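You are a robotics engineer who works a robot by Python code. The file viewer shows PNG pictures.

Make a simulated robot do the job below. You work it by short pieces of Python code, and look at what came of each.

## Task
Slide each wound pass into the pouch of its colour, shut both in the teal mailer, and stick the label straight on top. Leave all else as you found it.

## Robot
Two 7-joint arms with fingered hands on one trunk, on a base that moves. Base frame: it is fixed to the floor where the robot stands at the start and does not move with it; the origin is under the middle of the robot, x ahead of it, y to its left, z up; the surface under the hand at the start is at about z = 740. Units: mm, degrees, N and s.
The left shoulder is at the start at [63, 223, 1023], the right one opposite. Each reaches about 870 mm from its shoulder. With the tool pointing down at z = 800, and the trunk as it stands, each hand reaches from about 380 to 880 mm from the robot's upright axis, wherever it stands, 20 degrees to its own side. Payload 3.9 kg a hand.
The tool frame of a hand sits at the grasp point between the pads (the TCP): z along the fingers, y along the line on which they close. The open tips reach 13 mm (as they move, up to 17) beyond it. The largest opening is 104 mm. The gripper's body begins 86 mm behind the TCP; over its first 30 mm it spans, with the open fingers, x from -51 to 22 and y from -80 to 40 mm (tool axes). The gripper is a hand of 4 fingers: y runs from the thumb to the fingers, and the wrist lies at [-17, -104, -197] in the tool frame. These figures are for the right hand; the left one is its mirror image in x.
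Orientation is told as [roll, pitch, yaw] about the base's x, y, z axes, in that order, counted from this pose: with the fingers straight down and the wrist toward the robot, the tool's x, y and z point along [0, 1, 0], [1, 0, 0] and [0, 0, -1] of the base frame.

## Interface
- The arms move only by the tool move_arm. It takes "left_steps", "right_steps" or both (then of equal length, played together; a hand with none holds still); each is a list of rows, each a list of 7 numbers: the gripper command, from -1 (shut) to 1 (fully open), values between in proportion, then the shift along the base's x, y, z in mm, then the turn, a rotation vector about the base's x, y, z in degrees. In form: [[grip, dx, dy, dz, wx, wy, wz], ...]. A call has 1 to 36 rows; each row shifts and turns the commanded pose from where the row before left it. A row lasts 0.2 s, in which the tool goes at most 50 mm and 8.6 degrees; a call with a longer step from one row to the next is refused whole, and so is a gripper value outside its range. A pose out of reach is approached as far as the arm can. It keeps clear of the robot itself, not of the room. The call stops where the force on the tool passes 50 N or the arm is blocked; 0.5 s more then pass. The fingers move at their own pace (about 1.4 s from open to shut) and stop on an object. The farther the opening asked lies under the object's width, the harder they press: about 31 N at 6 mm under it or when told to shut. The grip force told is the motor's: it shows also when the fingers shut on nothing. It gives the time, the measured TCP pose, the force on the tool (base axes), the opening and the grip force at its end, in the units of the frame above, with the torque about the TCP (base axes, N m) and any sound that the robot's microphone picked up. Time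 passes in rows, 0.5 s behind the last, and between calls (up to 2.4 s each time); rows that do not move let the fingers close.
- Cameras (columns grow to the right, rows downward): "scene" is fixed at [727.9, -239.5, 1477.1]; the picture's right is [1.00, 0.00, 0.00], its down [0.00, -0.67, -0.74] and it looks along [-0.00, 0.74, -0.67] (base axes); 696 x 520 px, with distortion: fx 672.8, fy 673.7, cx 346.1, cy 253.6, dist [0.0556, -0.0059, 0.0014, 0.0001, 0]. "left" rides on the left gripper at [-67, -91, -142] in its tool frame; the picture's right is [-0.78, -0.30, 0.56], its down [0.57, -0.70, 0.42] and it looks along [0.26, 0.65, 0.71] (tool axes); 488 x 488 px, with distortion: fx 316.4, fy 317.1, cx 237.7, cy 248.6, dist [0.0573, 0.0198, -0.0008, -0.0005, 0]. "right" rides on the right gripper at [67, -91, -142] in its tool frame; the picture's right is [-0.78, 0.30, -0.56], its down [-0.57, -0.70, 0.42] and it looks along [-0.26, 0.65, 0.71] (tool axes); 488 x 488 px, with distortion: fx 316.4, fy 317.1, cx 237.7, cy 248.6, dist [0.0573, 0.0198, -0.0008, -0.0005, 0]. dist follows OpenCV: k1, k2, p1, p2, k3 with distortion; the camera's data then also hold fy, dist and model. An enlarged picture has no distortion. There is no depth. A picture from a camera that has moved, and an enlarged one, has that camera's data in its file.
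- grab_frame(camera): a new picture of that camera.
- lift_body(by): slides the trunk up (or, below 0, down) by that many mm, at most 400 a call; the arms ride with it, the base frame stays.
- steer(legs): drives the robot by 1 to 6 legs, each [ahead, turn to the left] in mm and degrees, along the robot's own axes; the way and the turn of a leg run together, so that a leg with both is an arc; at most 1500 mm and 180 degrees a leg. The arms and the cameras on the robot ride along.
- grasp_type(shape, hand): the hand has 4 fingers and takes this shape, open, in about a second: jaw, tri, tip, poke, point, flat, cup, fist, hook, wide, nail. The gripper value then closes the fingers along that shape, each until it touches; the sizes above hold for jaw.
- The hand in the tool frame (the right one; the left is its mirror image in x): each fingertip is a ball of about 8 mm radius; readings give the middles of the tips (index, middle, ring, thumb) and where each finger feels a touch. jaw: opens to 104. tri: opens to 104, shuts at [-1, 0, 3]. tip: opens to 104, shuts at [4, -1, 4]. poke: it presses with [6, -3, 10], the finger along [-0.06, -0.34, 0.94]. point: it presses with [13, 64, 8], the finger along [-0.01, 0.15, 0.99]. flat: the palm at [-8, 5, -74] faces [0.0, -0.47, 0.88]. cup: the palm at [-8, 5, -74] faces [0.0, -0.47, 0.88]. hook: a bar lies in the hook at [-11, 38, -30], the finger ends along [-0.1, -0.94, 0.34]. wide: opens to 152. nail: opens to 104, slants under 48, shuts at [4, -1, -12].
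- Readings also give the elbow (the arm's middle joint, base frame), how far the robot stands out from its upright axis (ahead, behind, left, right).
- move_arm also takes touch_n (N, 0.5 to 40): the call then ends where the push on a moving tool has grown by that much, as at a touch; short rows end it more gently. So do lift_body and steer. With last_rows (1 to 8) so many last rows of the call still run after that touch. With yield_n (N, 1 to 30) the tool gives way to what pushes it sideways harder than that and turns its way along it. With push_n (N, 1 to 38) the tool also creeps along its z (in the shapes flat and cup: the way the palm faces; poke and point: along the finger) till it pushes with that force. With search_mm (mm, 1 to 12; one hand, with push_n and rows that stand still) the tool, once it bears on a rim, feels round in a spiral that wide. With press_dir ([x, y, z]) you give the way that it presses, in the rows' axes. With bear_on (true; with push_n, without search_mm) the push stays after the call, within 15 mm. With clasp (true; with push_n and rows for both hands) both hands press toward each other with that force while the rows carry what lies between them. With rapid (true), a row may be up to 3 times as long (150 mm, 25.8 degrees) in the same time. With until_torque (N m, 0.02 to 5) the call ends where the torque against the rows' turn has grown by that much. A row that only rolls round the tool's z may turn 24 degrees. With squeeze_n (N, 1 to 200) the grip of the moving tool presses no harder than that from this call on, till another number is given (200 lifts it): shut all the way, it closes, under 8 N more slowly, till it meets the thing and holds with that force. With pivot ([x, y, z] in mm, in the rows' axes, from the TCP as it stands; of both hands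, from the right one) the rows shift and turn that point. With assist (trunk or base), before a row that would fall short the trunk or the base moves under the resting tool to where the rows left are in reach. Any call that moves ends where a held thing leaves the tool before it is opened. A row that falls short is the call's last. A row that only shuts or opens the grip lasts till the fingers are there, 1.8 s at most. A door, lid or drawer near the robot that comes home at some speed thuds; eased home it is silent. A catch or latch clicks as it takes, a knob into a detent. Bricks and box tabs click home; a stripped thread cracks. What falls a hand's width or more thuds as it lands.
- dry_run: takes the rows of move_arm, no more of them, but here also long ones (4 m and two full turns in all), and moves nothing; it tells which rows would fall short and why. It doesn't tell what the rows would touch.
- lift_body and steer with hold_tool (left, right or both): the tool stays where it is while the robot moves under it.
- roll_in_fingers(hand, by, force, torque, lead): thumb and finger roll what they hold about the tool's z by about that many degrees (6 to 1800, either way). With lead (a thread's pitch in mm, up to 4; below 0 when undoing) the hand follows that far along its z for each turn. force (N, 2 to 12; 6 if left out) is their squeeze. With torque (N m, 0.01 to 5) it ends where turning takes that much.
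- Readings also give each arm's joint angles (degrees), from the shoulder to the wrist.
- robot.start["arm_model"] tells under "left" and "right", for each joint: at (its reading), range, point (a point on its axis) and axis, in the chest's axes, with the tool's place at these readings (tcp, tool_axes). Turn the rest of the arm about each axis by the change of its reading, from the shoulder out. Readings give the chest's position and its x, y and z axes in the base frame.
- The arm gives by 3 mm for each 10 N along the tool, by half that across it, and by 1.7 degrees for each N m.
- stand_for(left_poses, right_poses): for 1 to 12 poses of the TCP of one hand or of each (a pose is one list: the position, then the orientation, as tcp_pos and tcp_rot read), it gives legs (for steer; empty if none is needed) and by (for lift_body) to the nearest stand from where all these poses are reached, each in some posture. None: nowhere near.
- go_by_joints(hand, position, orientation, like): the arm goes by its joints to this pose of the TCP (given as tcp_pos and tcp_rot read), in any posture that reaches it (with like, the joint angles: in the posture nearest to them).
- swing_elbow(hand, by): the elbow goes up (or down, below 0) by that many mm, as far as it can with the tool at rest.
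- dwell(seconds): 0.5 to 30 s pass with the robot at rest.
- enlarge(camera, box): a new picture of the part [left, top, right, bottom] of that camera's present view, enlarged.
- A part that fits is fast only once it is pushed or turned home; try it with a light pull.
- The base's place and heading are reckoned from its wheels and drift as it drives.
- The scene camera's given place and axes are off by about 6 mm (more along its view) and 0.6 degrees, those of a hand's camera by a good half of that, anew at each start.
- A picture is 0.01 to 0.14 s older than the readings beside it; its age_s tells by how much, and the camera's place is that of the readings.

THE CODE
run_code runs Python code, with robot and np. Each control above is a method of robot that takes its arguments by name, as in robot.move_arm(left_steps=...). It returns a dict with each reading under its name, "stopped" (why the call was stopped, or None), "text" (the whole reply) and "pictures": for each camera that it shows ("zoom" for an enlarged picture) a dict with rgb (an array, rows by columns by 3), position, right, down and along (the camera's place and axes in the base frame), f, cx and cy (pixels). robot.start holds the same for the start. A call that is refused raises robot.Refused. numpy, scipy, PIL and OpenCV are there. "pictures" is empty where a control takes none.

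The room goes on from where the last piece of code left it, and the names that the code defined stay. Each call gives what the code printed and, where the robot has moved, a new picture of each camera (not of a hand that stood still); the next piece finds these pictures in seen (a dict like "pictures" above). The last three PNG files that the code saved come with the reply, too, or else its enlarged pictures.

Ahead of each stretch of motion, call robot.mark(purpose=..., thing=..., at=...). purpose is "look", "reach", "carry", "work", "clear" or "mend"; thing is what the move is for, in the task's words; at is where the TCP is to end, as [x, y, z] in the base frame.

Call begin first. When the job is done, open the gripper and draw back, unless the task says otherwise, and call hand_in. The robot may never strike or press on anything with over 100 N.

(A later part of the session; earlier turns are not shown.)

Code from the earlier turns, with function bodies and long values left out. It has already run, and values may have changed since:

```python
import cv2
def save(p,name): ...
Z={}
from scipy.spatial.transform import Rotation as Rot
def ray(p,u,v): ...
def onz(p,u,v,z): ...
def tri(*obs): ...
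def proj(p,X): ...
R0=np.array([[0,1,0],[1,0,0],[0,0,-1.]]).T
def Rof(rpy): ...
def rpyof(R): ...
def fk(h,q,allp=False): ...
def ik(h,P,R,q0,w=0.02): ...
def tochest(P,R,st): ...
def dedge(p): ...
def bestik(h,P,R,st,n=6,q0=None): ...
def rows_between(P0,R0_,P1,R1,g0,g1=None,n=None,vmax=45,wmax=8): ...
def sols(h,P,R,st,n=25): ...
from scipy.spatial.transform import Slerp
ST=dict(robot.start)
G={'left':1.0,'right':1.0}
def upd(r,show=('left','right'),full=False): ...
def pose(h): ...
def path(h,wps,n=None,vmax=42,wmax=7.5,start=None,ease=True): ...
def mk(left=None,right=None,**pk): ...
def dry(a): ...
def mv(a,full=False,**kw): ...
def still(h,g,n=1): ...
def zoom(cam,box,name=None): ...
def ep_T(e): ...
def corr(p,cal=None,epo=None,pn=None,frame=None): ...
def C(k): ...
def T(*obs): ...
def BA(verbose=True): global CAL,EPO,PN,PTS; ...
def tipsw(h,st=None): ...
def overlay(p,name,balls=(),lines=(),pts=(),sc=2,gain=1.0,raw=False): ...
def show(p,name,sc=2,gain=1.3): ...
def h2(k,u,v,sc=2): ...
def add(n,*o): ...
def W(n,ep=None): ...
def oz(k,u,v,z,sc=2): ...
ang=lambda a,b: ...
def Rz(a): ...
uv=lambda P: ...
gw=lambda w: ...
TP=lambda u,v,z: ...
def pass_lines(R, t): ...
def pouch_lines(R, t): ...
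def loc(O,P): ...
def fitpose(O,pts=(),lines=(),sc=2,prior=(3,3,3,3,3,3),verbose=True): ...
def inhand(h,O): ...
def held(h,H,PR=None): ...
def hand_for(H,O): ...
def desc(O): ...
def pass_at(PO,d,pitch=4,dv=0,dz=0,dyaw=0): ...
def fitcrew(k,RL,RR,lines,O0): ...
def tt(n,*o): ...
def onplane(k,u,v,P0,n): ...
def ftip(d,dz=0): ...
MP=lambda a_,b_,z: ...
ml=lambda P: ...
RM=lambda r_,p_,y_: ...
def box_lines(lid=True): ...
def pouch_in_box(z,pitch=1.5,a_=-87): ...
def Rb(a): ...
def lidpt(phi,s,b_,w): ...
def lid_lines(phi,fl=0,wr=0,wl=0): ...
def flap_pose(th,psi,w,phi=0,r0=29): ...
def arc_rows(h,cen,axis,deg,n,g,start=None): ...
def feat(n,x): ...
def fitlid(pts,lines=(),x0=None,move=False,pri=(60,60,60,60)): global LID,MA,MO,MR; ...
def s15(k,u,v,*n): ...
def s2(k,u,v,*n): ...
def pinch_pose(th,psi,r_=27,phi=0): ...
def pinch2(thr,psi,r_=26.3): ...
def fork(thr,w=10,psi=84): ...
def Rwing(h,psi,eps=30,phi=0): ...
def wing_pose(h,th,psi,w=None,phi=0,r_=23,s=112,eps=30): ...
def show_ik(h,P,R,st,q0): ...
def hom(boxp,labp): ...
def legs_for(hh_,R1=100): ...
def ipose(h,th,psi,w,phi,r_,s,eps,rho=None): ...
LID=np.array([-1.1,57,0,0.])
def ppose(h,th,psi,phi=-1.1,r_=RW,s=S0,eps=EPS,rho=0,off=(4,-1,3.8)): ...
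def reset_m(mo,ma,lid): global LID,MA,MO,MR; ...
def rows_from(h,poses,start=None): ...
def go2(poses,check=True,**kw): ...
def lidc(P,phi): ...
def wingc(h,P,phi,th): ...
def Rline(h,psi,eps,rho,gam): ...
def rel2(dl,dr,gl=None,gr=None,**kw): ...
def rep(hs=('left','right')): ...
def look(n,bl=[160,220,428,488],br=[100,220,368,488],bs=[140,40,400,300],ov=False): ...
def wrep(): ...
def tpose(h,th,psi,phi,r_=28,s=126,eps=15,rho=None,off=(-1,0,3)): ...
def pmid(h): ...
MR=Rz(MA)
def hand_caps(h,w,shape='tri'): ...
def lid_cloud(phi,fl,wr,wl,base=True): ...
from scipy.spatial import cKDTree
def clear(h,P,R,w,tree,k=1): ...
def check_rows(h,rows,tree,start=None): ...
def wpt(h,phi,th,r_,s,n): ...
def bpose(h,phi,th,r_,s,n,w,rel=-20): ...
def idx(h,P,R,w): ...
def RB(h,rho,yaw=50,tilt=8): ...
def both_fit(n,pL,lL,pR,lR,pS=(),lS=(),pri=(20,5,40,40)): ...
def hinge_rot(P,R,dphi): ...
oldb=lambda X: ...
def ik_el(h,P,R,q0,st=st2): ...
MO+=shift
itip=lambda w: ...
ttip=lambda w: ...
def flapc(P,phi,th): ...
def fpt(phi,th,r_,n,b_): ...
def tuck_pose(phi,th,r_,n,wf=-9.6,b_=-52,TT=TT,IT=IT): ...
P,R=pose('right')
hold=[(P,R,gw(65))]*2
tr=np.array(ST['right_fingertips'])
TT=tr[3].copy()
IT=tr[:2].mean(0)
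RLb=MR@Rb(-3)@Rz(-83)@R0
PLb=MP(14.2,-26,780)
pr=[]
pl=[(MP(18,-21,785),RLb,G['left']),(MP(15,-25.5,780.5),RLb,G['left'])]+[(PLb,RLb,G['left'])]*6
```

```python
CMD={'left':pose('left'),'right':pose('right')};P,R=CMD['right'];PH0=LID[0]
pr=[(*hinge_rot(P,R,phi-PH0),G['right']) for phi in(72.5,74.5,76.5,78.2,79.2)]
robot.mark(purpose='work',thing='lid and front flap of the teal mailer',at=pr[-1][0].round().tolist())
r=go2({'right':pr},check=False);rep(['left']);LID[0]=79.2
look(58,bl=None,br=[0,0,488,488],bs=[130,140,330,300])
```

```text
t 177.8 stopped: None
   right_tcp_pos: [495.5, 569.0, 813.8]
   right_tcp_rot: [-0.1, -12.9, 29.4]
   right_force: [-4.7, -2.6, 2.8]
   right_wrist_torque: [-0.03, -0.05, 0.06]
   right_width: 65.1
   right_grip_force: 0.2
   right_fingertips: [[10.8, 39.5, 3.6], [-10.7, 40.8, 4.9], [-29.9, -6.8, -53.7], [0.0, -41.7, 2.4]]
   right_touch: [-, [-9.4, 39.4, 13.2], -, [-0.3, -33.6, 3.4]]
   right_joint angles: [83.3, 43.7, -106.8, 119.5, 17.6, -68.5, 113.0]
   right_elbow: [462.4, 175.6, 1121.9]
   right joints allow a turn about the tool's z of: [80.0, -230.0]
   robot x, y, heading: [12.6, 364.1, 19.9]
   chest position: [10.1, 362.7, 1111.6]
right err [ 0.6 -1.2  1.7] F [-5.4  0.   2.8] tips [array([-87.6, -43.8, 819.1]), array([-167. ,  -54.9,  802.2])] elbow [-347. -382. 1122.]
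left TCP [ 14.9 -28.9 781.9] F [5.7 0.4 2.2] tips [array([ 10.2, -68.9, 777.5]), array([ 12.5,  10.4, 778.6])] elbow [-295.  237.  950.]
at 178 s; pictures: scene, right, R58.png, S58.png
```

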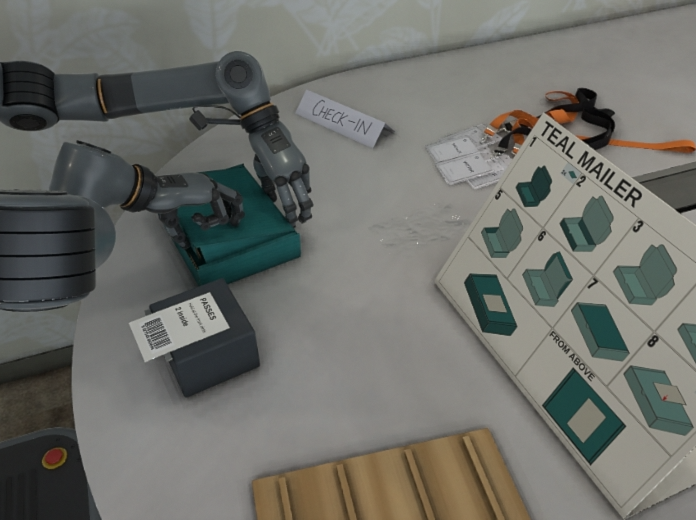

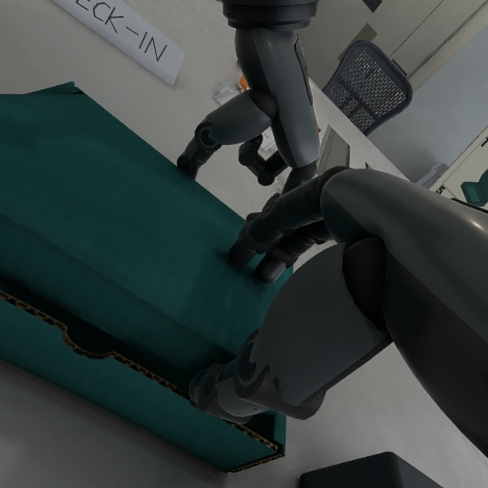

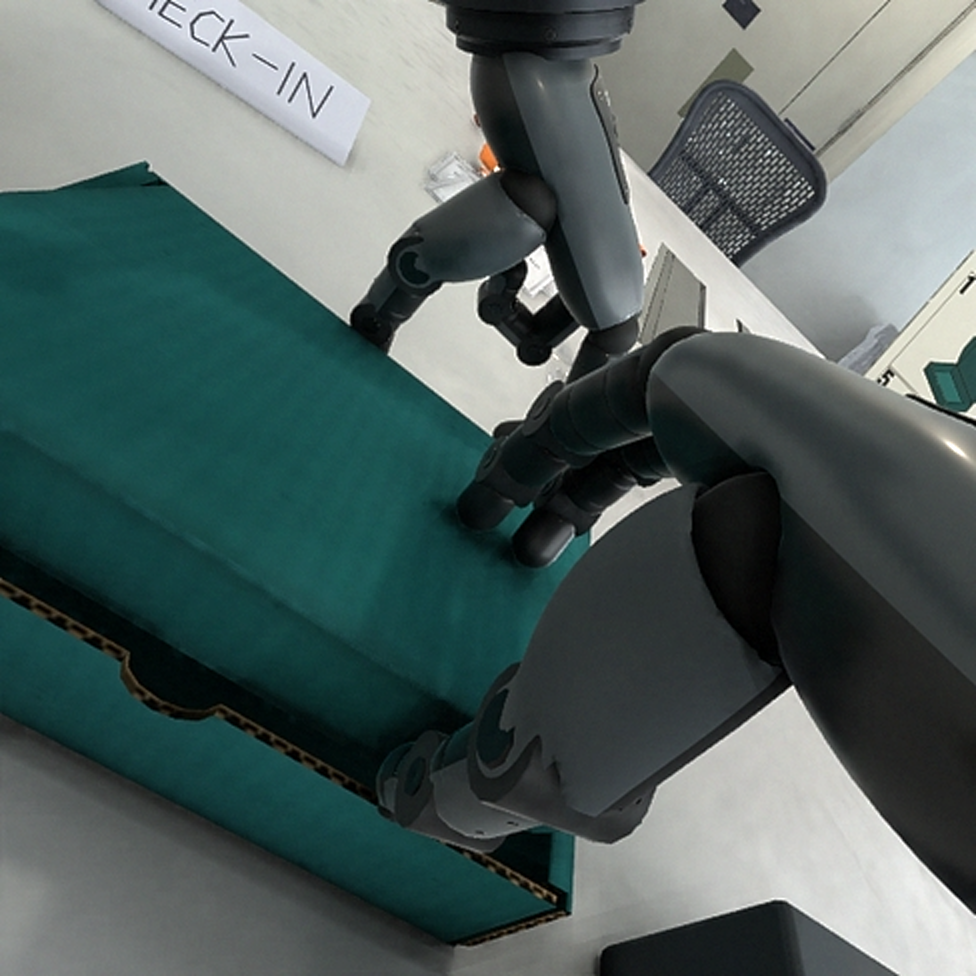

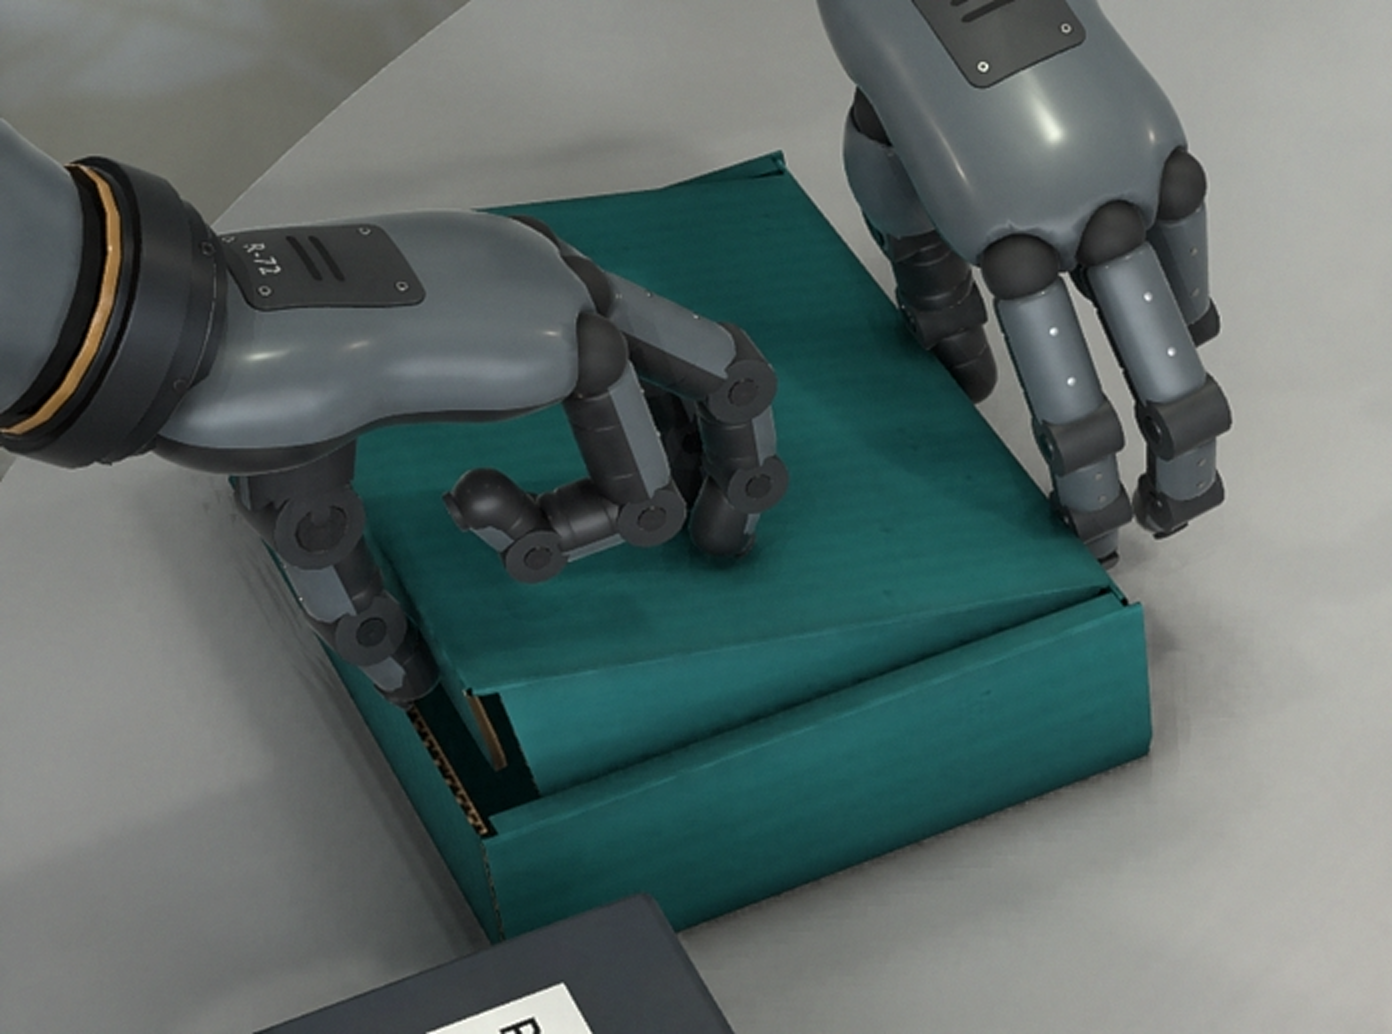

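```python
robot.mark(purpose='work',thing='lid of the teal mailer',at=MP(-186,-32,792).round().tolist())
d=[[-8,1,0.5],[-16,7,1.5],[-18,9,2],[-12,5,0.5]]
r=rel2(None,d,gr=[gw(70)]*4)
print([lidc(x,80) for x in tipsw('right')[:2]])
d=[[-0.5,0,-4.5]]*7+[[0,0,-2]]*2
r=rel2(None,d,touch_n=13)
look(59,bl=None,br=[0,0,488,488],bs=[130,140,330,300])
```

```text
t 179.2 stopped: None
   right_tcp_pos: [441.2, 564.2, 817.4]
   right_tcp_rot: [-0.1, -13.4, 29.1]
   right_force: [0.8, 0.4, 3.6]
   right_wrist_torque: [0.07, -0.11, 0.02]
   right_width: 70.2
   right_grip_force: 0.0
   right_fingertips: [[11.1, 43.3, 4.7], [-11.3, 43.9, 3.9], [-29.9, -6.8, -53.7], [-0.2, -44.0, 2.9]]
   right_touch: [[11.7, 39.8, 9.6], [-6.5, 43.6, 13.0], -, -]
   right_joint angles: [81.7, 41.5, -106.9, 126.7, 15.1, -78.2, 116.5]
   right_elbow: [456.5, 181.8, 1111.4]
   right joints allow a turn about the tool's z of: [70.0, -220.0]
   robot x, y, heading: [12.6, 364.1, 19.9]
   chest position: [10.1, 363.4, 1114.4]
right TCP [-176.6  -32.5  817.4] F [ 0.9 -0.   3.6] tips [array([-133.4,  -21.4,  822.8]), array([-218.8,  -32.6,  804.4])] elbow [-350. -374. 1111.]
[array([136.8, -21.4,  -9.2]), array([136.6, -43.8, -10.2])]
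t 181.9 stopped: stopped in row 9 (right hand): the force on the tool changed by as much as was asked; the commanded pose now lies on the row's line, as far along as the tool got
   right_tcp_pos: [438.2, 563.1, 789.1]
   right_tcp_rot: [-0.2, -14.3, 28.9]
   right_force: [1.3, -1.7, 5.9]
   right_wrist_torque: [0.07, -0.28, -0.05]
   right_width: 70.0
   right_grip_force: 0.0
   right_fingertips: [[10.8, 41.4, 3.7], [-11.4, 43.3, 3.3], [-29.9, -6.8, -53.7], [-0.3, -43.9, 2.9]]
   right_touch: [-, [-11.9, 42.9, 13.1], -, -]
   right_joint angles: [79.4, 38.9, -109.6, 123.7, 11.0, -78.4, 119.0]
   right_elbow: [458.7, 188.2, 1094.8]
   right joints allow a turn about the tool's z of: [70.0, -240.0]
   robot x, y, heading: [12.6, 364.1, 19.9]
   chest position: [9.5, 362.0, 1112.2]
   stopped in row 9 (right hand): the force on the tool changed by as much as was asked; the commanded pose now lies on the row's line, as far along as the tool got
right TCP [-179.8  -32.   789.1] F [ 0.3 -2.1  5.9] tips [array([-138.7,  -21.4,  795.7]), array([-221.6,  -32.1,  775.4])] elbow [-345. -369. 1095.]
at 182 s; pictures: scene, right, left, R59.png, S59.png
```

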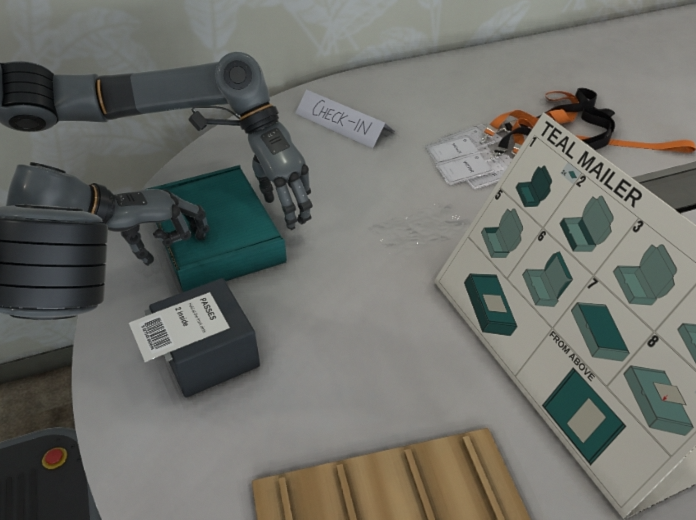

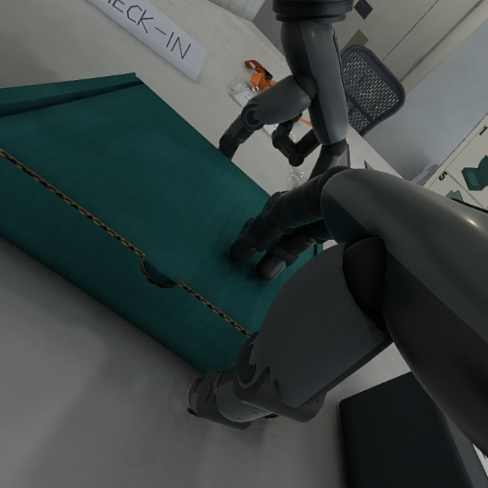

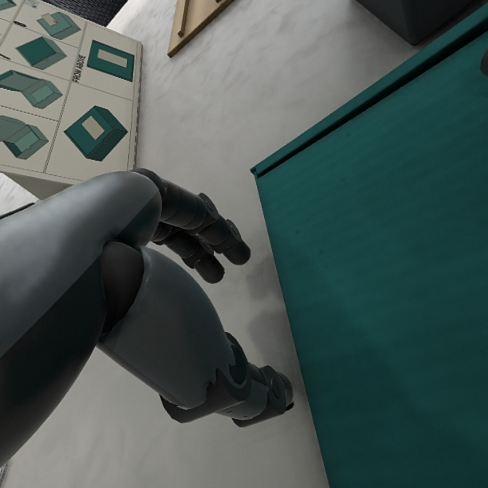

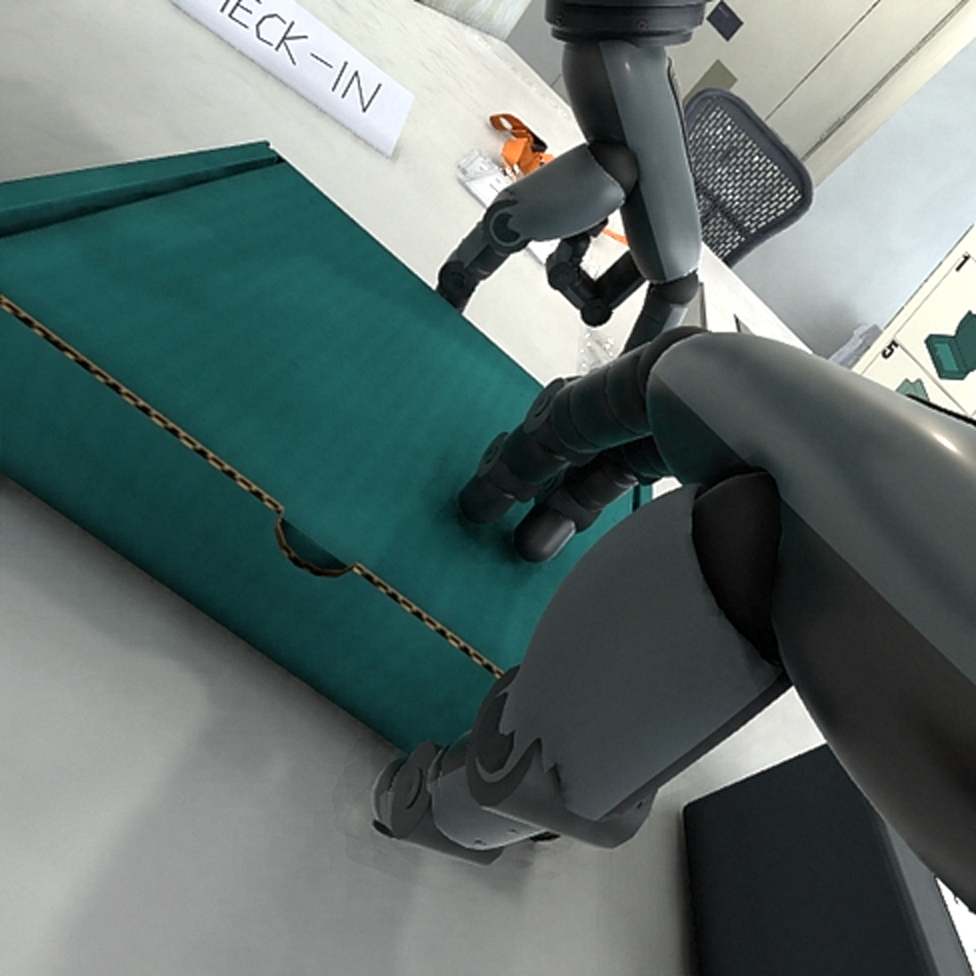

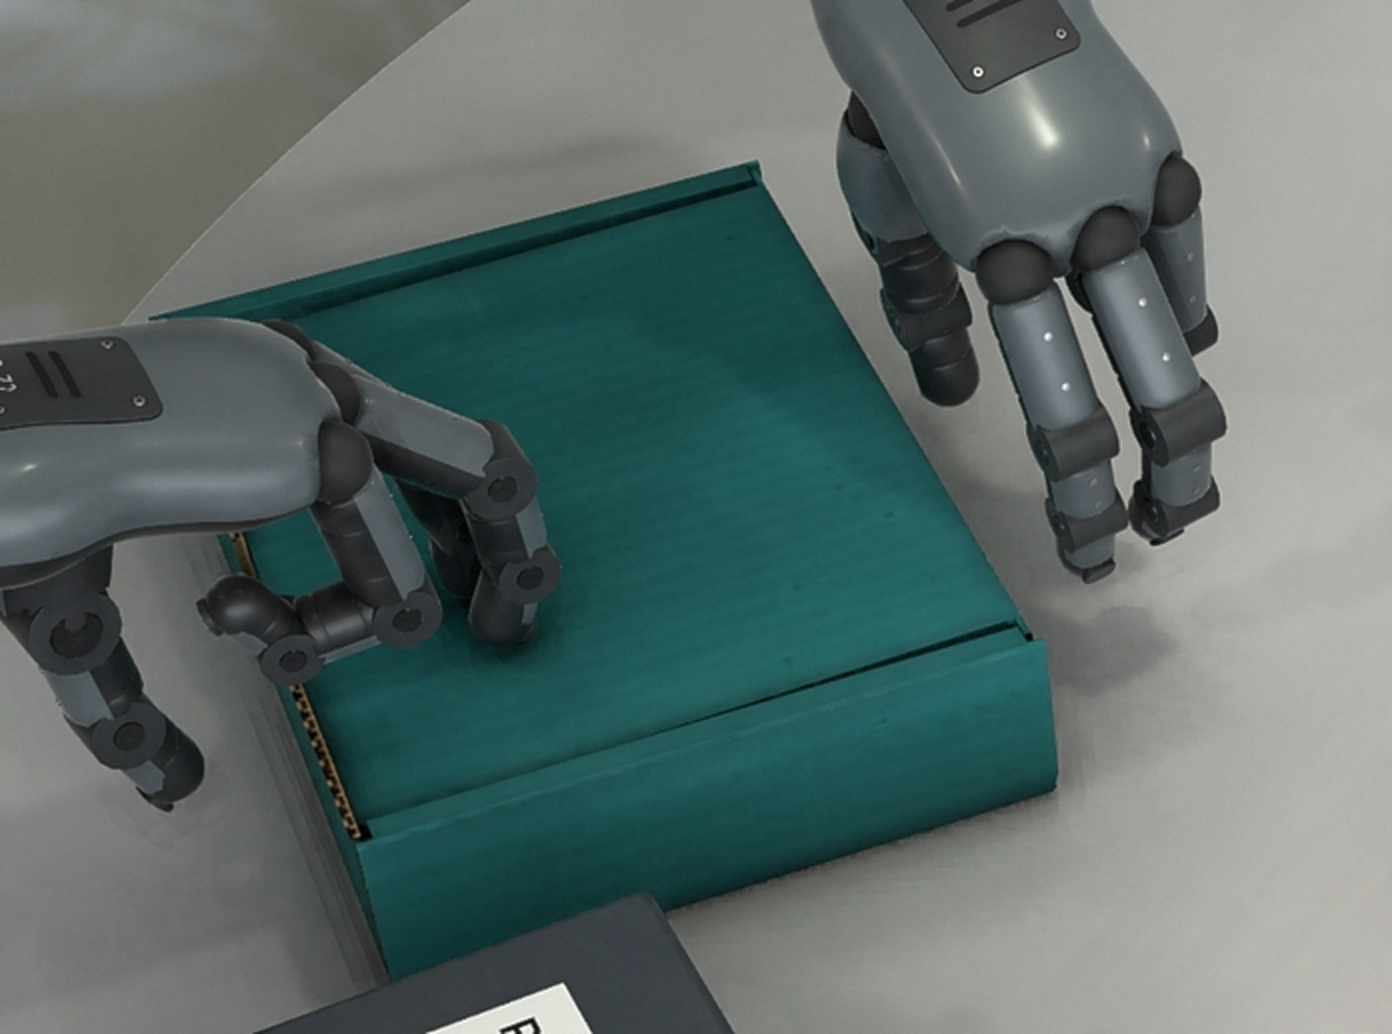

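```python
Z['L59']=zoom('left',[0,0,488,488]);show(Z['L59'],'L59.png',2,1.7)
Z['Slab']=zoom('scene',[120,270,280,410]);show(Z['Slab'],'Slab.png',2,1.3)
Z['Scard']=zoom('scene',[450,260,696,490]);show(Z['Scard'],'Scard.png',2,1.3)
```

```text
at 182 s; pictures: L59.png, Slab.png, Scard.png
```

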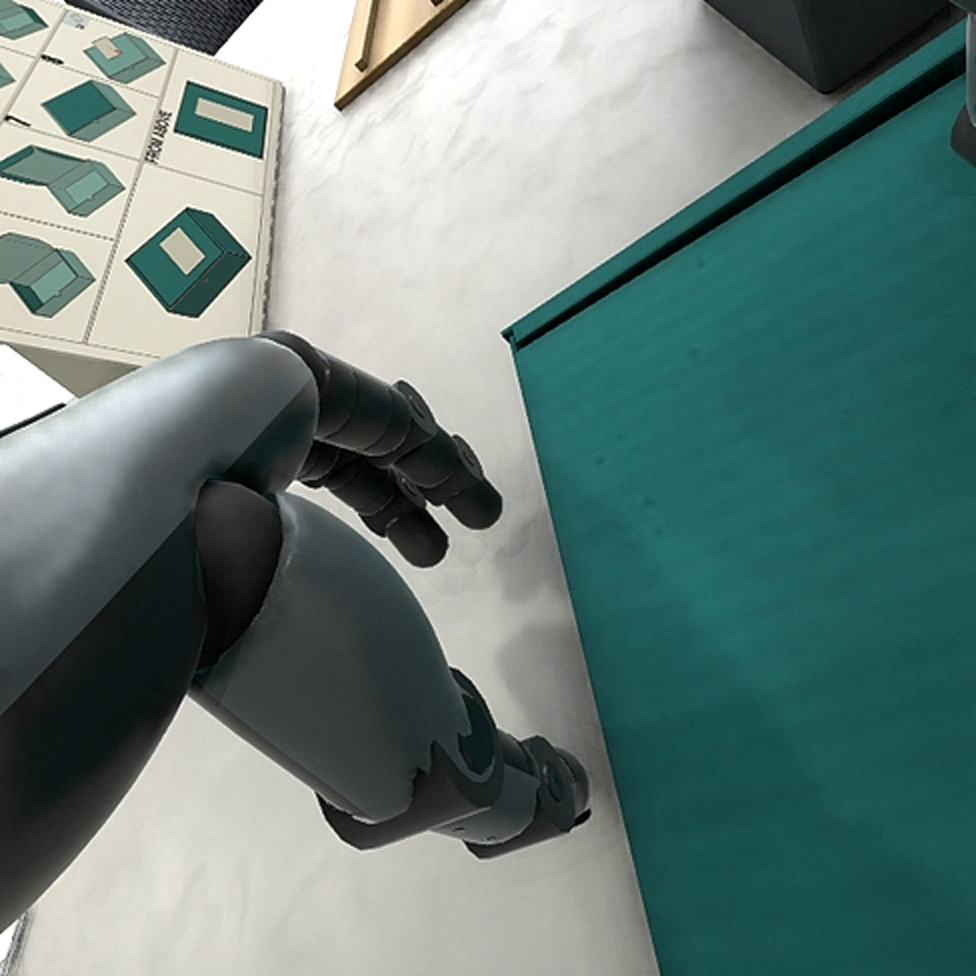

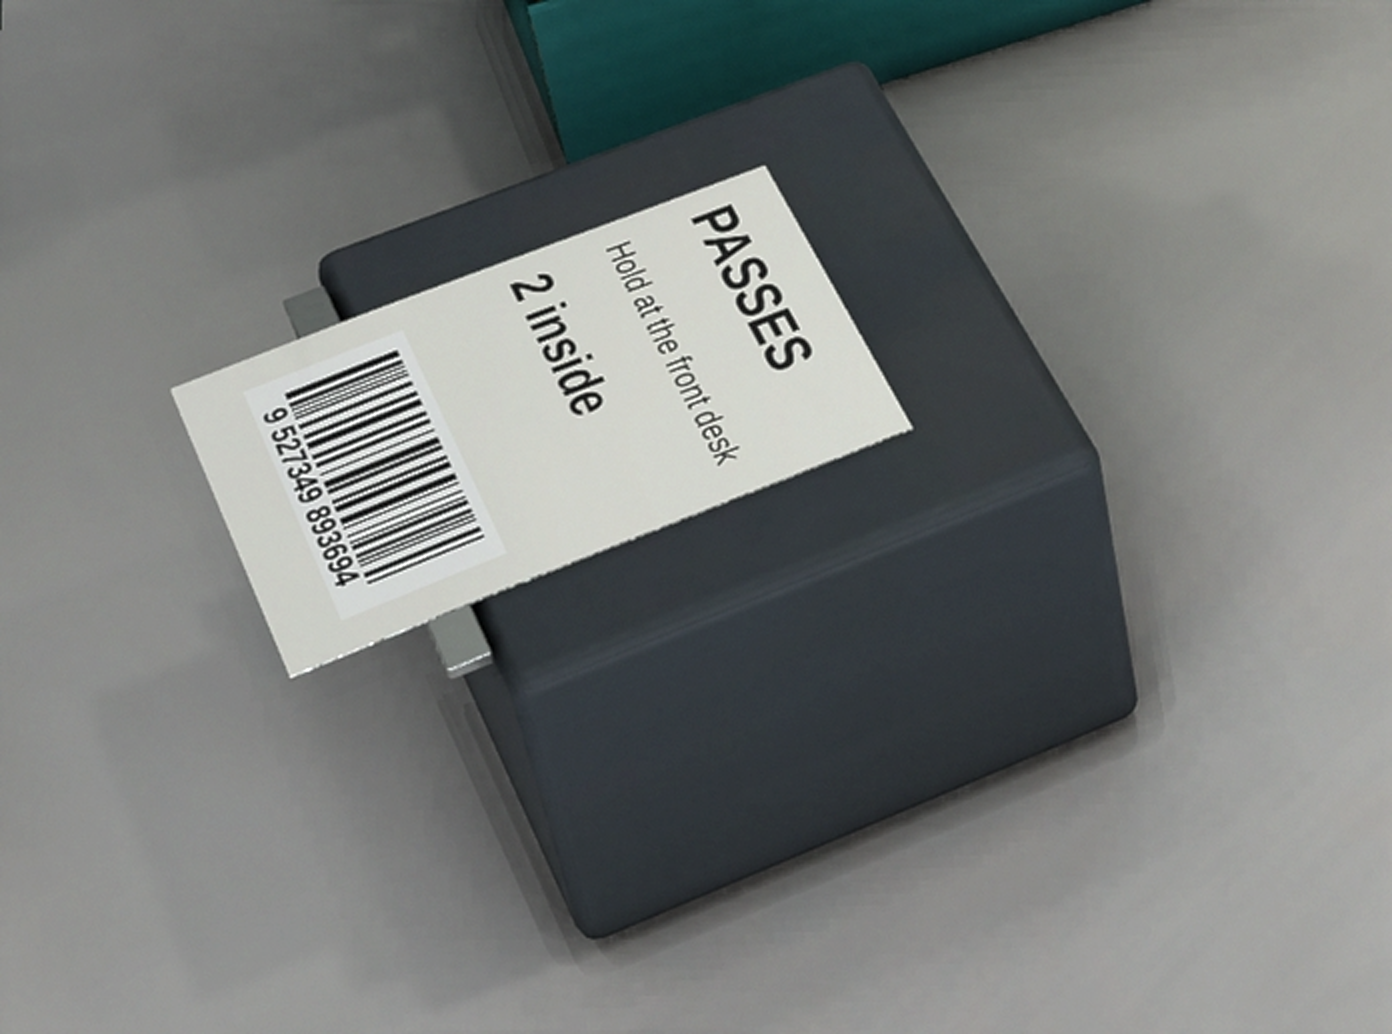

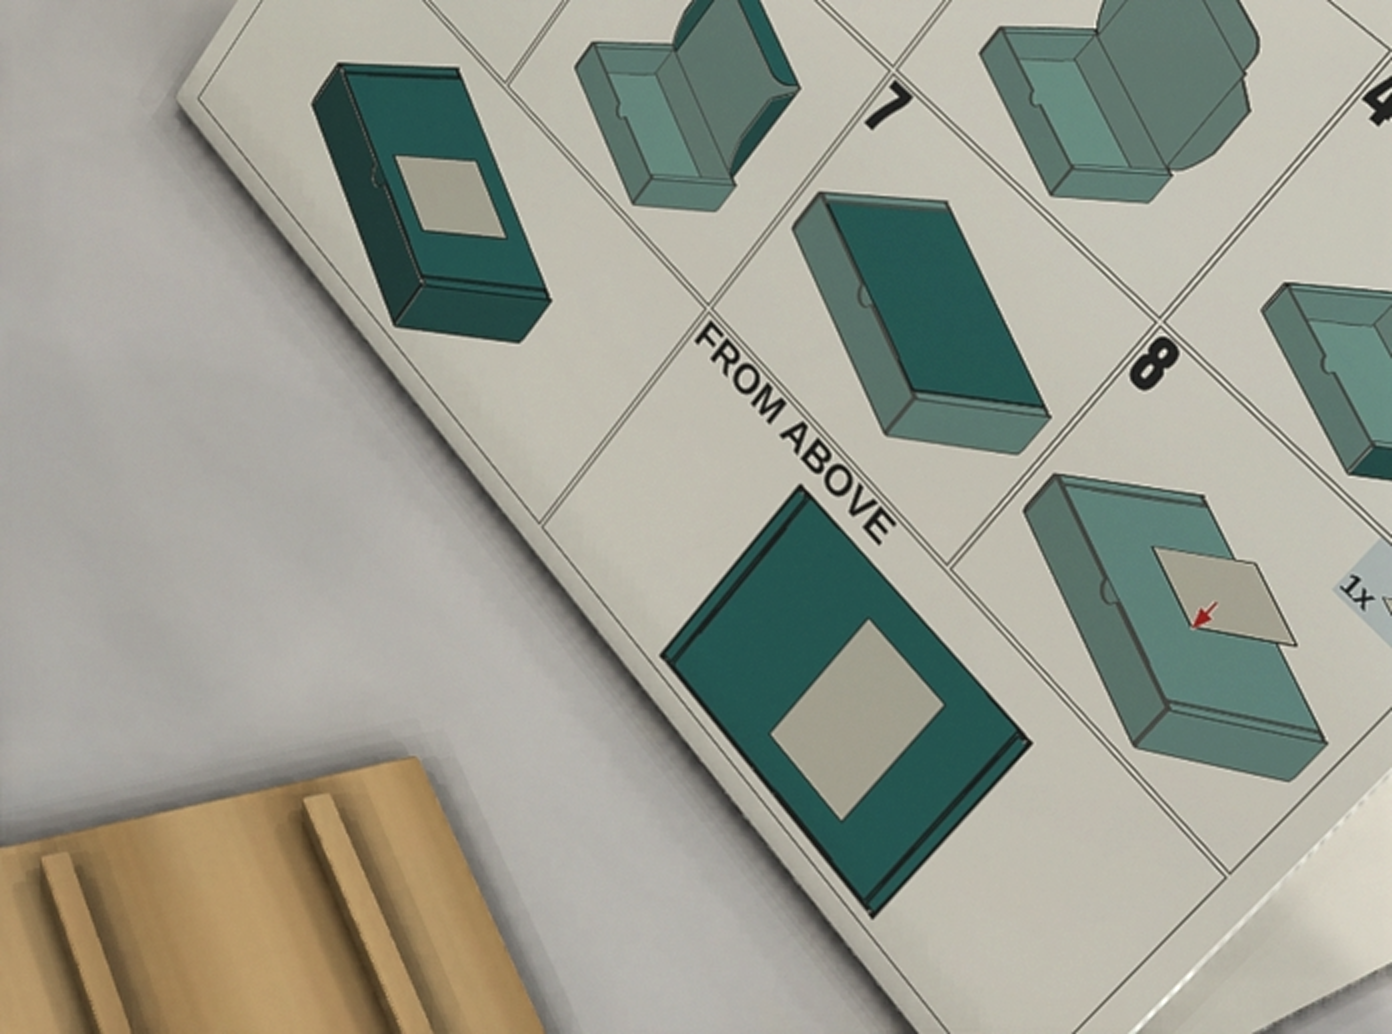

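```python
MO=MO+MR@[-20,0,0];MA=23;MR=Rz(MA);LID[:]=[91,90,88,88]
both_fit(59,[(501,332,'BtR')],[(660,975,'BtL','BtR'),(965,8,'BtR','FtR')],
  [(268,141,'BtL')],[(0,183,'BtL','FtL'),(0,303,'FtL','FtR'),(495,676,'FtL','FtR'),(0,472,'FbL','FbR'),(400,748,'FbL','FbR')],
  [(150,319,'FtL'),(359,846,'FtR'),(1045,641,'BtR'),(1057,788,'BbR'),(758,161,'BtL')],pri=(.1,.1,.1,.1))
print('from start',MO-83.5*MR[:,0]-[492.7,655.8,0])
LAB={n:oz('Slab',u,v,814.7) for n,(u,v) in dict(A=(171,389),B=(291,679),C=(913,428),D=(766,165)).items()}
print(LAB,np.linalg.norm(LAB['A']-LAB['B']),np.linalg.norm(LAB['A']-LAB['D']))
LD=(LAB['D']+LAB['C']-LAB['A']-LAB['B']);LA=np.degrees(np.arctan2(LD[1],LD[0]));LR=Rz(LA);LO=(LAB['A']+LAB['B'])/2;print(LA,LO)
ll=lambda P:LR.T@(np.array(P)-LO)
LP=lambda x,y,z:LO+LR@np.array([x,y,z],float)
for n,(u,v,z) in dict(barR=(448,672,811),barL=(283,299,811),bodyFL=(322,258,811),bodyFR=(520,690,811),bodyBR=(1098,455,811),bodyBL=(865,63,811),footFR=(590,938,740.3)).items(): print(n,ll(oz('Slab',u,v,z)).round(1))
# label place on the card, by homography of the top view
H=cv2.getPerspectiveTransform(np.float32([(800,486),(1032,742),(873,917),(661,655)]),np.float32([(1.5,113.5),(1.5,-113.5),(-168.5,-113.5),(-168.5,113.5)]))
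print(cv2.perspectiveTransform(np.float32([[(869,619),(945,705),(841,821),(770,735)]]),H))
print(ml(LO))
```

```text
lid,flap,wingR,wingL [91. 90. 88. 88.] box moved [3.2 0.7 1.3] res [-0.5 -0.9  2.8  3.5 -0.5  0.1 -1.  -0.4 -1.5 -3.4  0.8 -1.5 -0.2 -0.6  4.2 -1.8  7.7 -1.   1.  -1.6 -1.1]
[565.3 669.6   0. ] 24.332175484940837
left thumb (s,r,n) [-22.7   8.9 -86. ] index (s,b,w) [-29.4 -69.2  11.8]
right thumb (s,r,n) [201.3   9.2 -53.1] index (s,b,w) [119.2 -30.6  -7.8]
from start [ -3.4 -20.6   0. ]
{'A': array([421. , 371.8, 814.7]), 'B': array([457.4, 304.6, 814.7]), 'C': array([556.9, 359.8, 814.7]), 'D': array([520.8, 426.6, 814.7])} 76.34923121484697 113.79494873855275
28.891936715757744 [439.2 338.2 814.7]
barR [ 23.9 -46.9  -3.7]
barL [24.8 53.7 -3.7]
bodyFL [34.2 60.3 -3.7]
bodyFR [ 33.4 -56.9  -3.7]
bodyBR [140.6 -57.2  -3.7]
bodyBL [141.5  58.4  -3.7]
footFR [ 33.  -56.6 -74.4]
[[[ -26.7   16.7]
  [ -26.9  -57.9]
  [-141.3  -57.3]
  [-141.4   16.6]]]
[-251.5 -250.   814.7]
at 182 s; pictures: none, as the robot has not moved
```

```python
Z['S60']=zoom('scene',[0,0,696,520])
edge=[oz('S60',u,v,740.3,sc=1) for u,v in[(112,215),(92,256),(77,310),(72,350),(75,400),(85,460),(102,515)]]
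print([ll(e).round()[:2] for e in edge])
def box_cloud(lo,hi,f,st=4):
    g=[np.linspace(l,h_,int((h_-l)/st)+2) for l,h_ in zip(lo,hi)];X=np.stack(np.meshgrid(*g,indexing='ij'),-1).reshape(-1,3)
    m=np.any(np.isclose(X,lo)|np.isclose(X,hi),1);return np.array([f(*x) for x in X[m]])
El=np.array([ll(e) for e in edge])[::-1]
tab=np.array([LP(x,y,-75.9) for y in np.arange(-200,330,8) for x in np.arange(np.interp(y,El[:,1],El[:,0]),250,8)])
disp=np.r_[box_cloud([34.5,-57,-74],[141,58,-4.5],LP),box_cloud([25,-50,-8],[34,53,-4.5],LP,3)]
labc=np.array([LP(x,y,0) for x in np.linspace(1.5,112,38) for y in np.linspace(-37,37,26)])
mail=box_cloud([-167,-112,741],[0,112,789],MP)
treeL=cKDTree(np.r_[tab,disp,labc,mail])
RHO=70;RG=LR@Rb(-RHO)@R0
PG=LP(11,0,0)-RG@[-1,0,3]
print('at grasp',clear('right',PG,RG,26,treeL,8));print('wrist',ll(PG+RG@[-17,-104,-197]),'cam',ll(PG+RG@[67,-91,-142]))
P,R=pose('right');print(ll(P));sl=Slerp([0,1],Rot.from_matrix([R,RG]))
PPRE=PG+LR@[-32,0,0]
a=mk(right=[(P+MR@[-10,-8,32],sl(.1).as_matrix(),gw(55)),(LP(-25,115,22),sl(.55).as_matrix(),gw(36)),(LP(-36,35,6),sl(.92).as_matrix(),gw(30)),(PPRE,RG,gw(30))])
check_rows('right',a['right_steps'],treeL);dry(a)
q=np.array(ST['right_joint angles']);Pc,Rc=P,R
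for r_ in a['right_steps']:
    Pc=Pc+r_[1:4];Rc=Rot.from_rotvec(r_[4:],degrees=True).as_matrix()@Rc;q,e,E,Wr=ik_el('right',Pc,Rc,q);print(round(e,1),q.round(),'elbow',ll(E).round(),'wrist',ll(Wr).round())
```

```text
[array([ 48., 380.]), array([ -9., 289.]), array([-58., 177.]), array([-82., 101.]), array([-98.,  11.]), array([-107.,  -87.]), array([-107., -168.])]
at grasp [('index0.0', np.float64(9.8)), ('middle0.0', np.float64(9.9)), ('thumb0.0', np.float64(10.8)), ('thumb0.1', np.float64(10.8)), ('thumb0.2', np.float64(12.4)), ('index0.1', np.float64(13.1)), ('middle0.1', np.float64(13.2)), ('thumb0.3', np.float64(15.1))]
wrist [-212.5  -16.   -29.3] cam [-156.4   68.   -35.9]
[107.8 197.4 -25.6]
right [('middle0.0', np.float64(14.5)), ('middle0.0', np.float64(33.3)), ('middle0.0', np.float64(42.3)), ('middle0.0', np.float64(61.0)), ('thumb0.0', np.float64(67.9)), ('middle0.0', np.float64(61.5)), ('middle0.0', np.float64(48.0)), ('middle0.0', np.float64(32.6)), ('middle0.0', np.float64(26.0)), ('middle0.0', np.float64(20.4)), ('middle0.0', np.float64(15.8))]
DRY [11] right hand would fall short: row 6, 7 (row 6: the arm would meet the robot's body; short by 28.0 mm and 6.0 degrees; another posture of the arm reaches the last pose; with assist the robot looks for a place from which the rows are in reach)
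right fingertips at the last pose, as now bent (base frame): [[428.0, 346.0, 852.0], [439.0, 327.0, 853.0], [385.0, 275.0, 828.0], [405.0, 321.0, 772.0]]
0.0 [  80.   40. -110.  126.    9.  -81.  120.] elbow [ -56. -142.  285.] wrist [-52. 179. 149.]
0.0 [  80.   42. -111.  130.    4.  -85.  121.] elbow [ -59. -149.  288.] wrist [-75. 172. 154.]
0.0 [  79.   43. -117.  135.   -7.  -93.  125.] elbow [ -65. -156.  280.] wrist [-117.  158.  141.]
0.0 [  77.   43. -124.  138.  -18. -102.  128.] elbow [ -70. -161.  267.] wrist [-167.  140.  125.]
0.0 [  74.   42. -133.  140.  -30. -111.  130.] elbow [ -75. -163.  252.] wrist [-211.  118.  106.]
0.1 [  65.   46. -134.  137.  -47. -113.  125.] elbow [-107. -191.  221.] wrist [-240.   96.   85.]
0.0 [  60.   50. -135.  133.  -58. -113.  125.] elbow [-132. -210.  210.] wrist [-254.   73.   58.]
0.0 [  56.   54. -135.  128.  -67. -113.  128.] elbow [-152. -224.  206.] wrist [-259.   48.   28.]
0.0 [  53.   57. -134.  122.  -74. -113.  131.] elbow [-173. -237.  204.] wrist [-259.   23.   -3.]
0.0 [  52.   60. -133.  118.  -77. -113.  136.] elbow [-183. -245.  210.] wrist [-251.   -2.  -21.]
0.0 [  52.   61. -133.  116.  -77. -113.  139.] elbow [-186. -249.  215.] wrist [-244.  -16.  -30.]
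at 182 s; pictures: scene, 349_zoom.png
```

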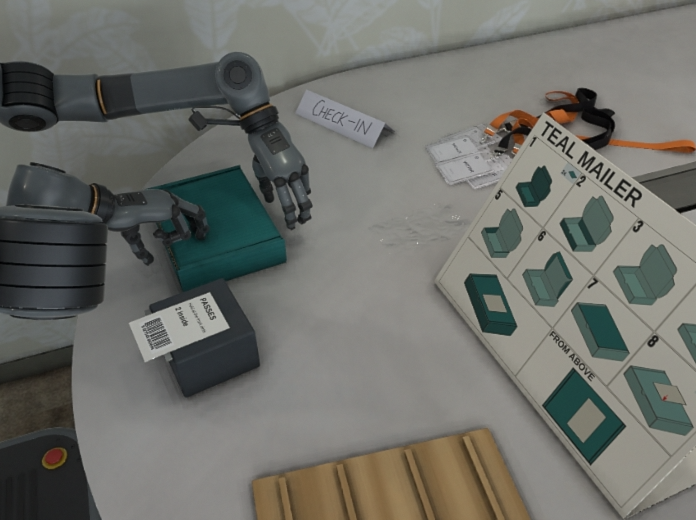

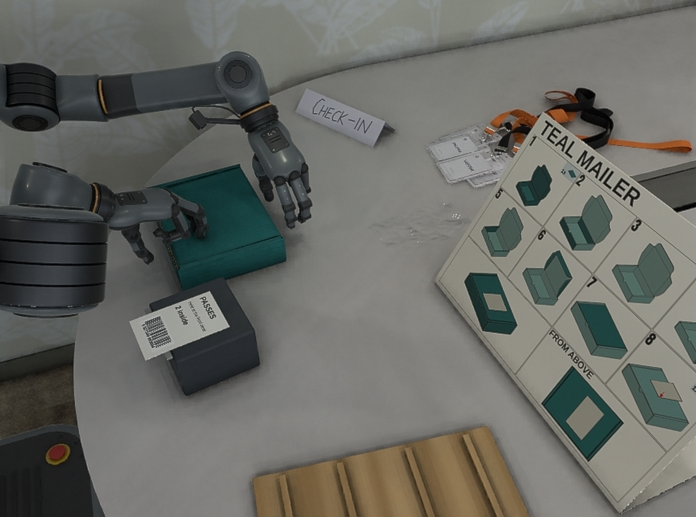

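```python
RP=MR@Rb(-RHO)@R0;PP=MP(-124,-20,791+35)-RP@[-1,0,3]
def seq_rows(h,wps,start=None):
    P,R=pose(h) if start is None else start;rows=[]
    for P2,R2 in wps: rows+=rows_between(P,R,P2,R2,0.,n=1);P,R=P2,R2
    return {h+'_steps':rows}
def dr(a):
    t=robot.dry_run(**a)['text'].split('\n')[0];print([len(v) for v in a.values()],t);return 'every row is in reach' in t
for v1,v2 in [((60,110,40,.2),(-5,20,40,.6)),((70,100,45,.12),(10,10,45,.5)),((40,100,40,.3),(-20,10,25,.75))]:
    a=mk(right=[(P+MR@[-2,-10,34],sl(.03).as_matrix(),gw(55)),(LP(*v1[:3]),sl(v1[3]).as_matrix(),gw(36)),(LP(*v2[:3]),sl(v2[3]).as_matrix(),gw(30)),(PPRE+[0,0,12],sl(.93).as_matrix(),None),(PPRE,RG,gw(30))])
    check_rows('right',a['right_steps'],treeL);dr(a)
    b=seq_rows('right',[(PG,RG),(PG+LR@[-10,0,70],RG),(PP+[0,0,40],RP),(PP,RP),(PP+MR@[-50,0,0],RP)],start=(PPRE,RG))
    dr({'right_steps':a['right_steps']+b['right_steps']})
r=robot.stand_for(right_poses=[[*p_.tolist(),*rpyof(r_)] for p_,r_ in[(PPRE,RG),(PG+[0,0,70],RG),(PP,RP),(PP+MR@[-50,0,0],RP)]]);print(r['text'])
```

```text
right [('middle0.0', np.float64(13.5)), ('thumb0.0', np.float64(30.0)), ('thumb0.0', np.float64(47.8)), ('thumb0.0', np.float64(60.9)), ('thumb0.0', np.float64(35.6)), ('thumb0.0', np.float64(23.0)), ('thumb0.0', np.float64(15.4)), ('thumb0.0', np.float64(20.6)), ('thumb0.0', np.float64(22.2)), ('thumb0.0', np.float64(23.5)), ('middle0.0', np.float64(22.5)), ('middle0.0', np.float64(15.8))]
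[12] every row is in reach
[17] every row is in reach
right [('middle0.0', np.float64(13.1)), ('thumb0.0', np.float64(29.7)), ('thumb0.0', np.float64(46.0)), ('thumb0.0', np.float64(61.3)), ('thumb0.0', np.float64(37.6)), ('thumb0.0', np.float64(25.1)), ('thumb0.0', np.float64(19.0)), ('thumb0.0', np.float64(18.8)), ('thumb0.0', np.float64(18.1)), ('thumb0.0', np.float64(19.6)), ('thumb0.0', np.float64(23.1)), ('middle0.0', np.float64(22.5)), ('middle0.0', np.float64(15.8))]
[13] right hand would fall short: row 7 (row 7: joint 4 at its end (1 is at the shoulder); short by 25.0 mm and 4.0 degrees; another posture of the arm reaches the last pose; with assist the robot looks for a place from which the rows are in reach)
[18] right hand would fall short: row 7, 10, 16 (row 7: joint 4 at its end (1 is at the shoulder); short by 25.0 mm and 4.0 degrees; another posture of the arm reaches the last pose; with assist the robot looks for a place from which the rows are in reach)
right [('middle0.0', np.float64(13.1)), ('thumb0.0', np.float64(29.2)), ('thumb0.0', np.float64(46.1)), ('index0.0', np.float64(62.1)), ('thumb0.0', np.float64(44.2)), ('thumb0.0', np.float64(30.3)), ('thumb0.0', np.float64(14.2)), ('thumb0.0', np.float64(19.2)), ('thumb0.0', np.float64(23.5)), ('thumb0.0', np.float64(24.3)), ('middle0.0', np.float64(22.6)), ('middle0.0', np.float64(15.8))]
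[12] every row is in reach
[17] every row is in reach
legs: []
by: 0.0
at 182 s; pictures: scene
```

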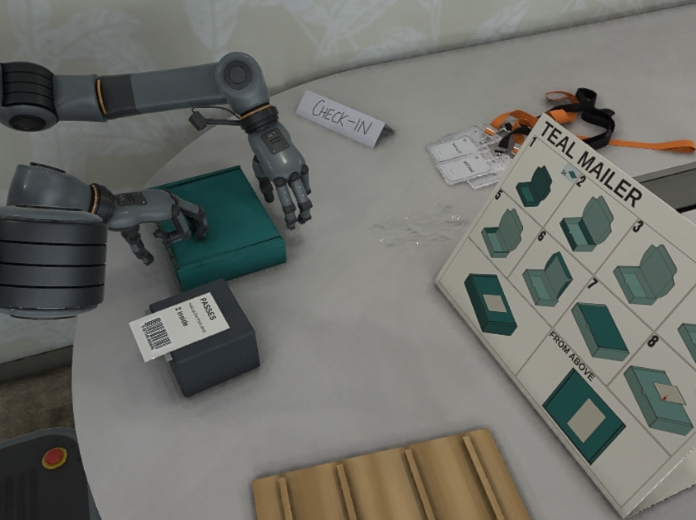

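```python
a=mk(right=[(P+MR@[-2,-10,34],sl(.03).as_matrix(),gw(55)),(LP(40,100,44),sl(.3).as_matrix(),gw(36)),(LP(-24,14,27),sl(.75).as_matrix(),gw(30)),(PPRE+[0,0,8],sl(.95).as_matrix(),None),(PPRE,RG,gw(30))])
check_rows('right',a['right_steps'],treeL)
if dr(a):
    robot.mark(purpose='reach',thing='label',at=PPRE.round().tolist())
    mv(a);print('err',ll(pose('right')[0])-ll(PPRE),'elbow',ll(ST['right_elbow']))
    Z['R61']=zoom('right',[0,0,488,488]);Z['S61']=zoom('scene',[110,140,330,400]);Z['L61']=zoom('left',[0,0,488,488])
    labl=[[LAB[k] for k in 'ABCDA']]
    overlay(Z['R61'],'R61.png',lines=labl,balls=tipsw('right')[[0,1,3]],sc=2,gain=1.3);show(Z['S61'],'S61.png',2,1.3)
```

```text
right [('middle0.0', np.float64(13.0)), ('thumb0.0', np.float64(29.4)), ('thumb0.0', np.float64(47.2)), ('index0.0', np.float64(65.3)), ('thumb0.0', np.float64(46.7)), ('thumb0.0', np.float64(34.1)), ('thumb0.0', np.float64(19.1)), ('thumb0.0', np.float64(23.3)), ('thumb0.0', np.float64(27.7)), ('thumb0.0', np.float64(25.8)), ('middle0.0', np.float64(21.4)), ('middle0.0', np.float64(15.8))]
[12] every row is in reach
t 185.3 stopped: None
   right_tcp_pos: [417.9, 328.4, 815.1]
   right_tcp_rot: [-0.2, -68.8, 29.3]
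   right_force: [0.4, 0.1, -0.7]
   right_wrist_torque: [-0.01, 0.02, -0.02]
   right_width: 28.8
   right_grip_force: 0.2
   right_fingertips: [[8.9, 23.6, 4.2], [-11.2, 23.0, 4.1], [-29.9, -6.8, -53.7], [0.1, -24.1, 3.0]]
   right_joint angles: [7.7, 72.3, -81.2, 117.4, -96.9, -83.5, 137.6]
   right_elbow: [273.4, -61.0, 999.4]
   right joints allow a turn about the tool's z of: [130.0, -110.0]
   robot x, y, heading: [12.6, 364.1, 19.9]
   chest position: [10.6, 363.1, 1112.9]
err [ 0.4  0.7 -0.6] elbow [-338.  -269.4  184.7]
at 185 s; pictures: scene, right, R61.png, S61.png
```

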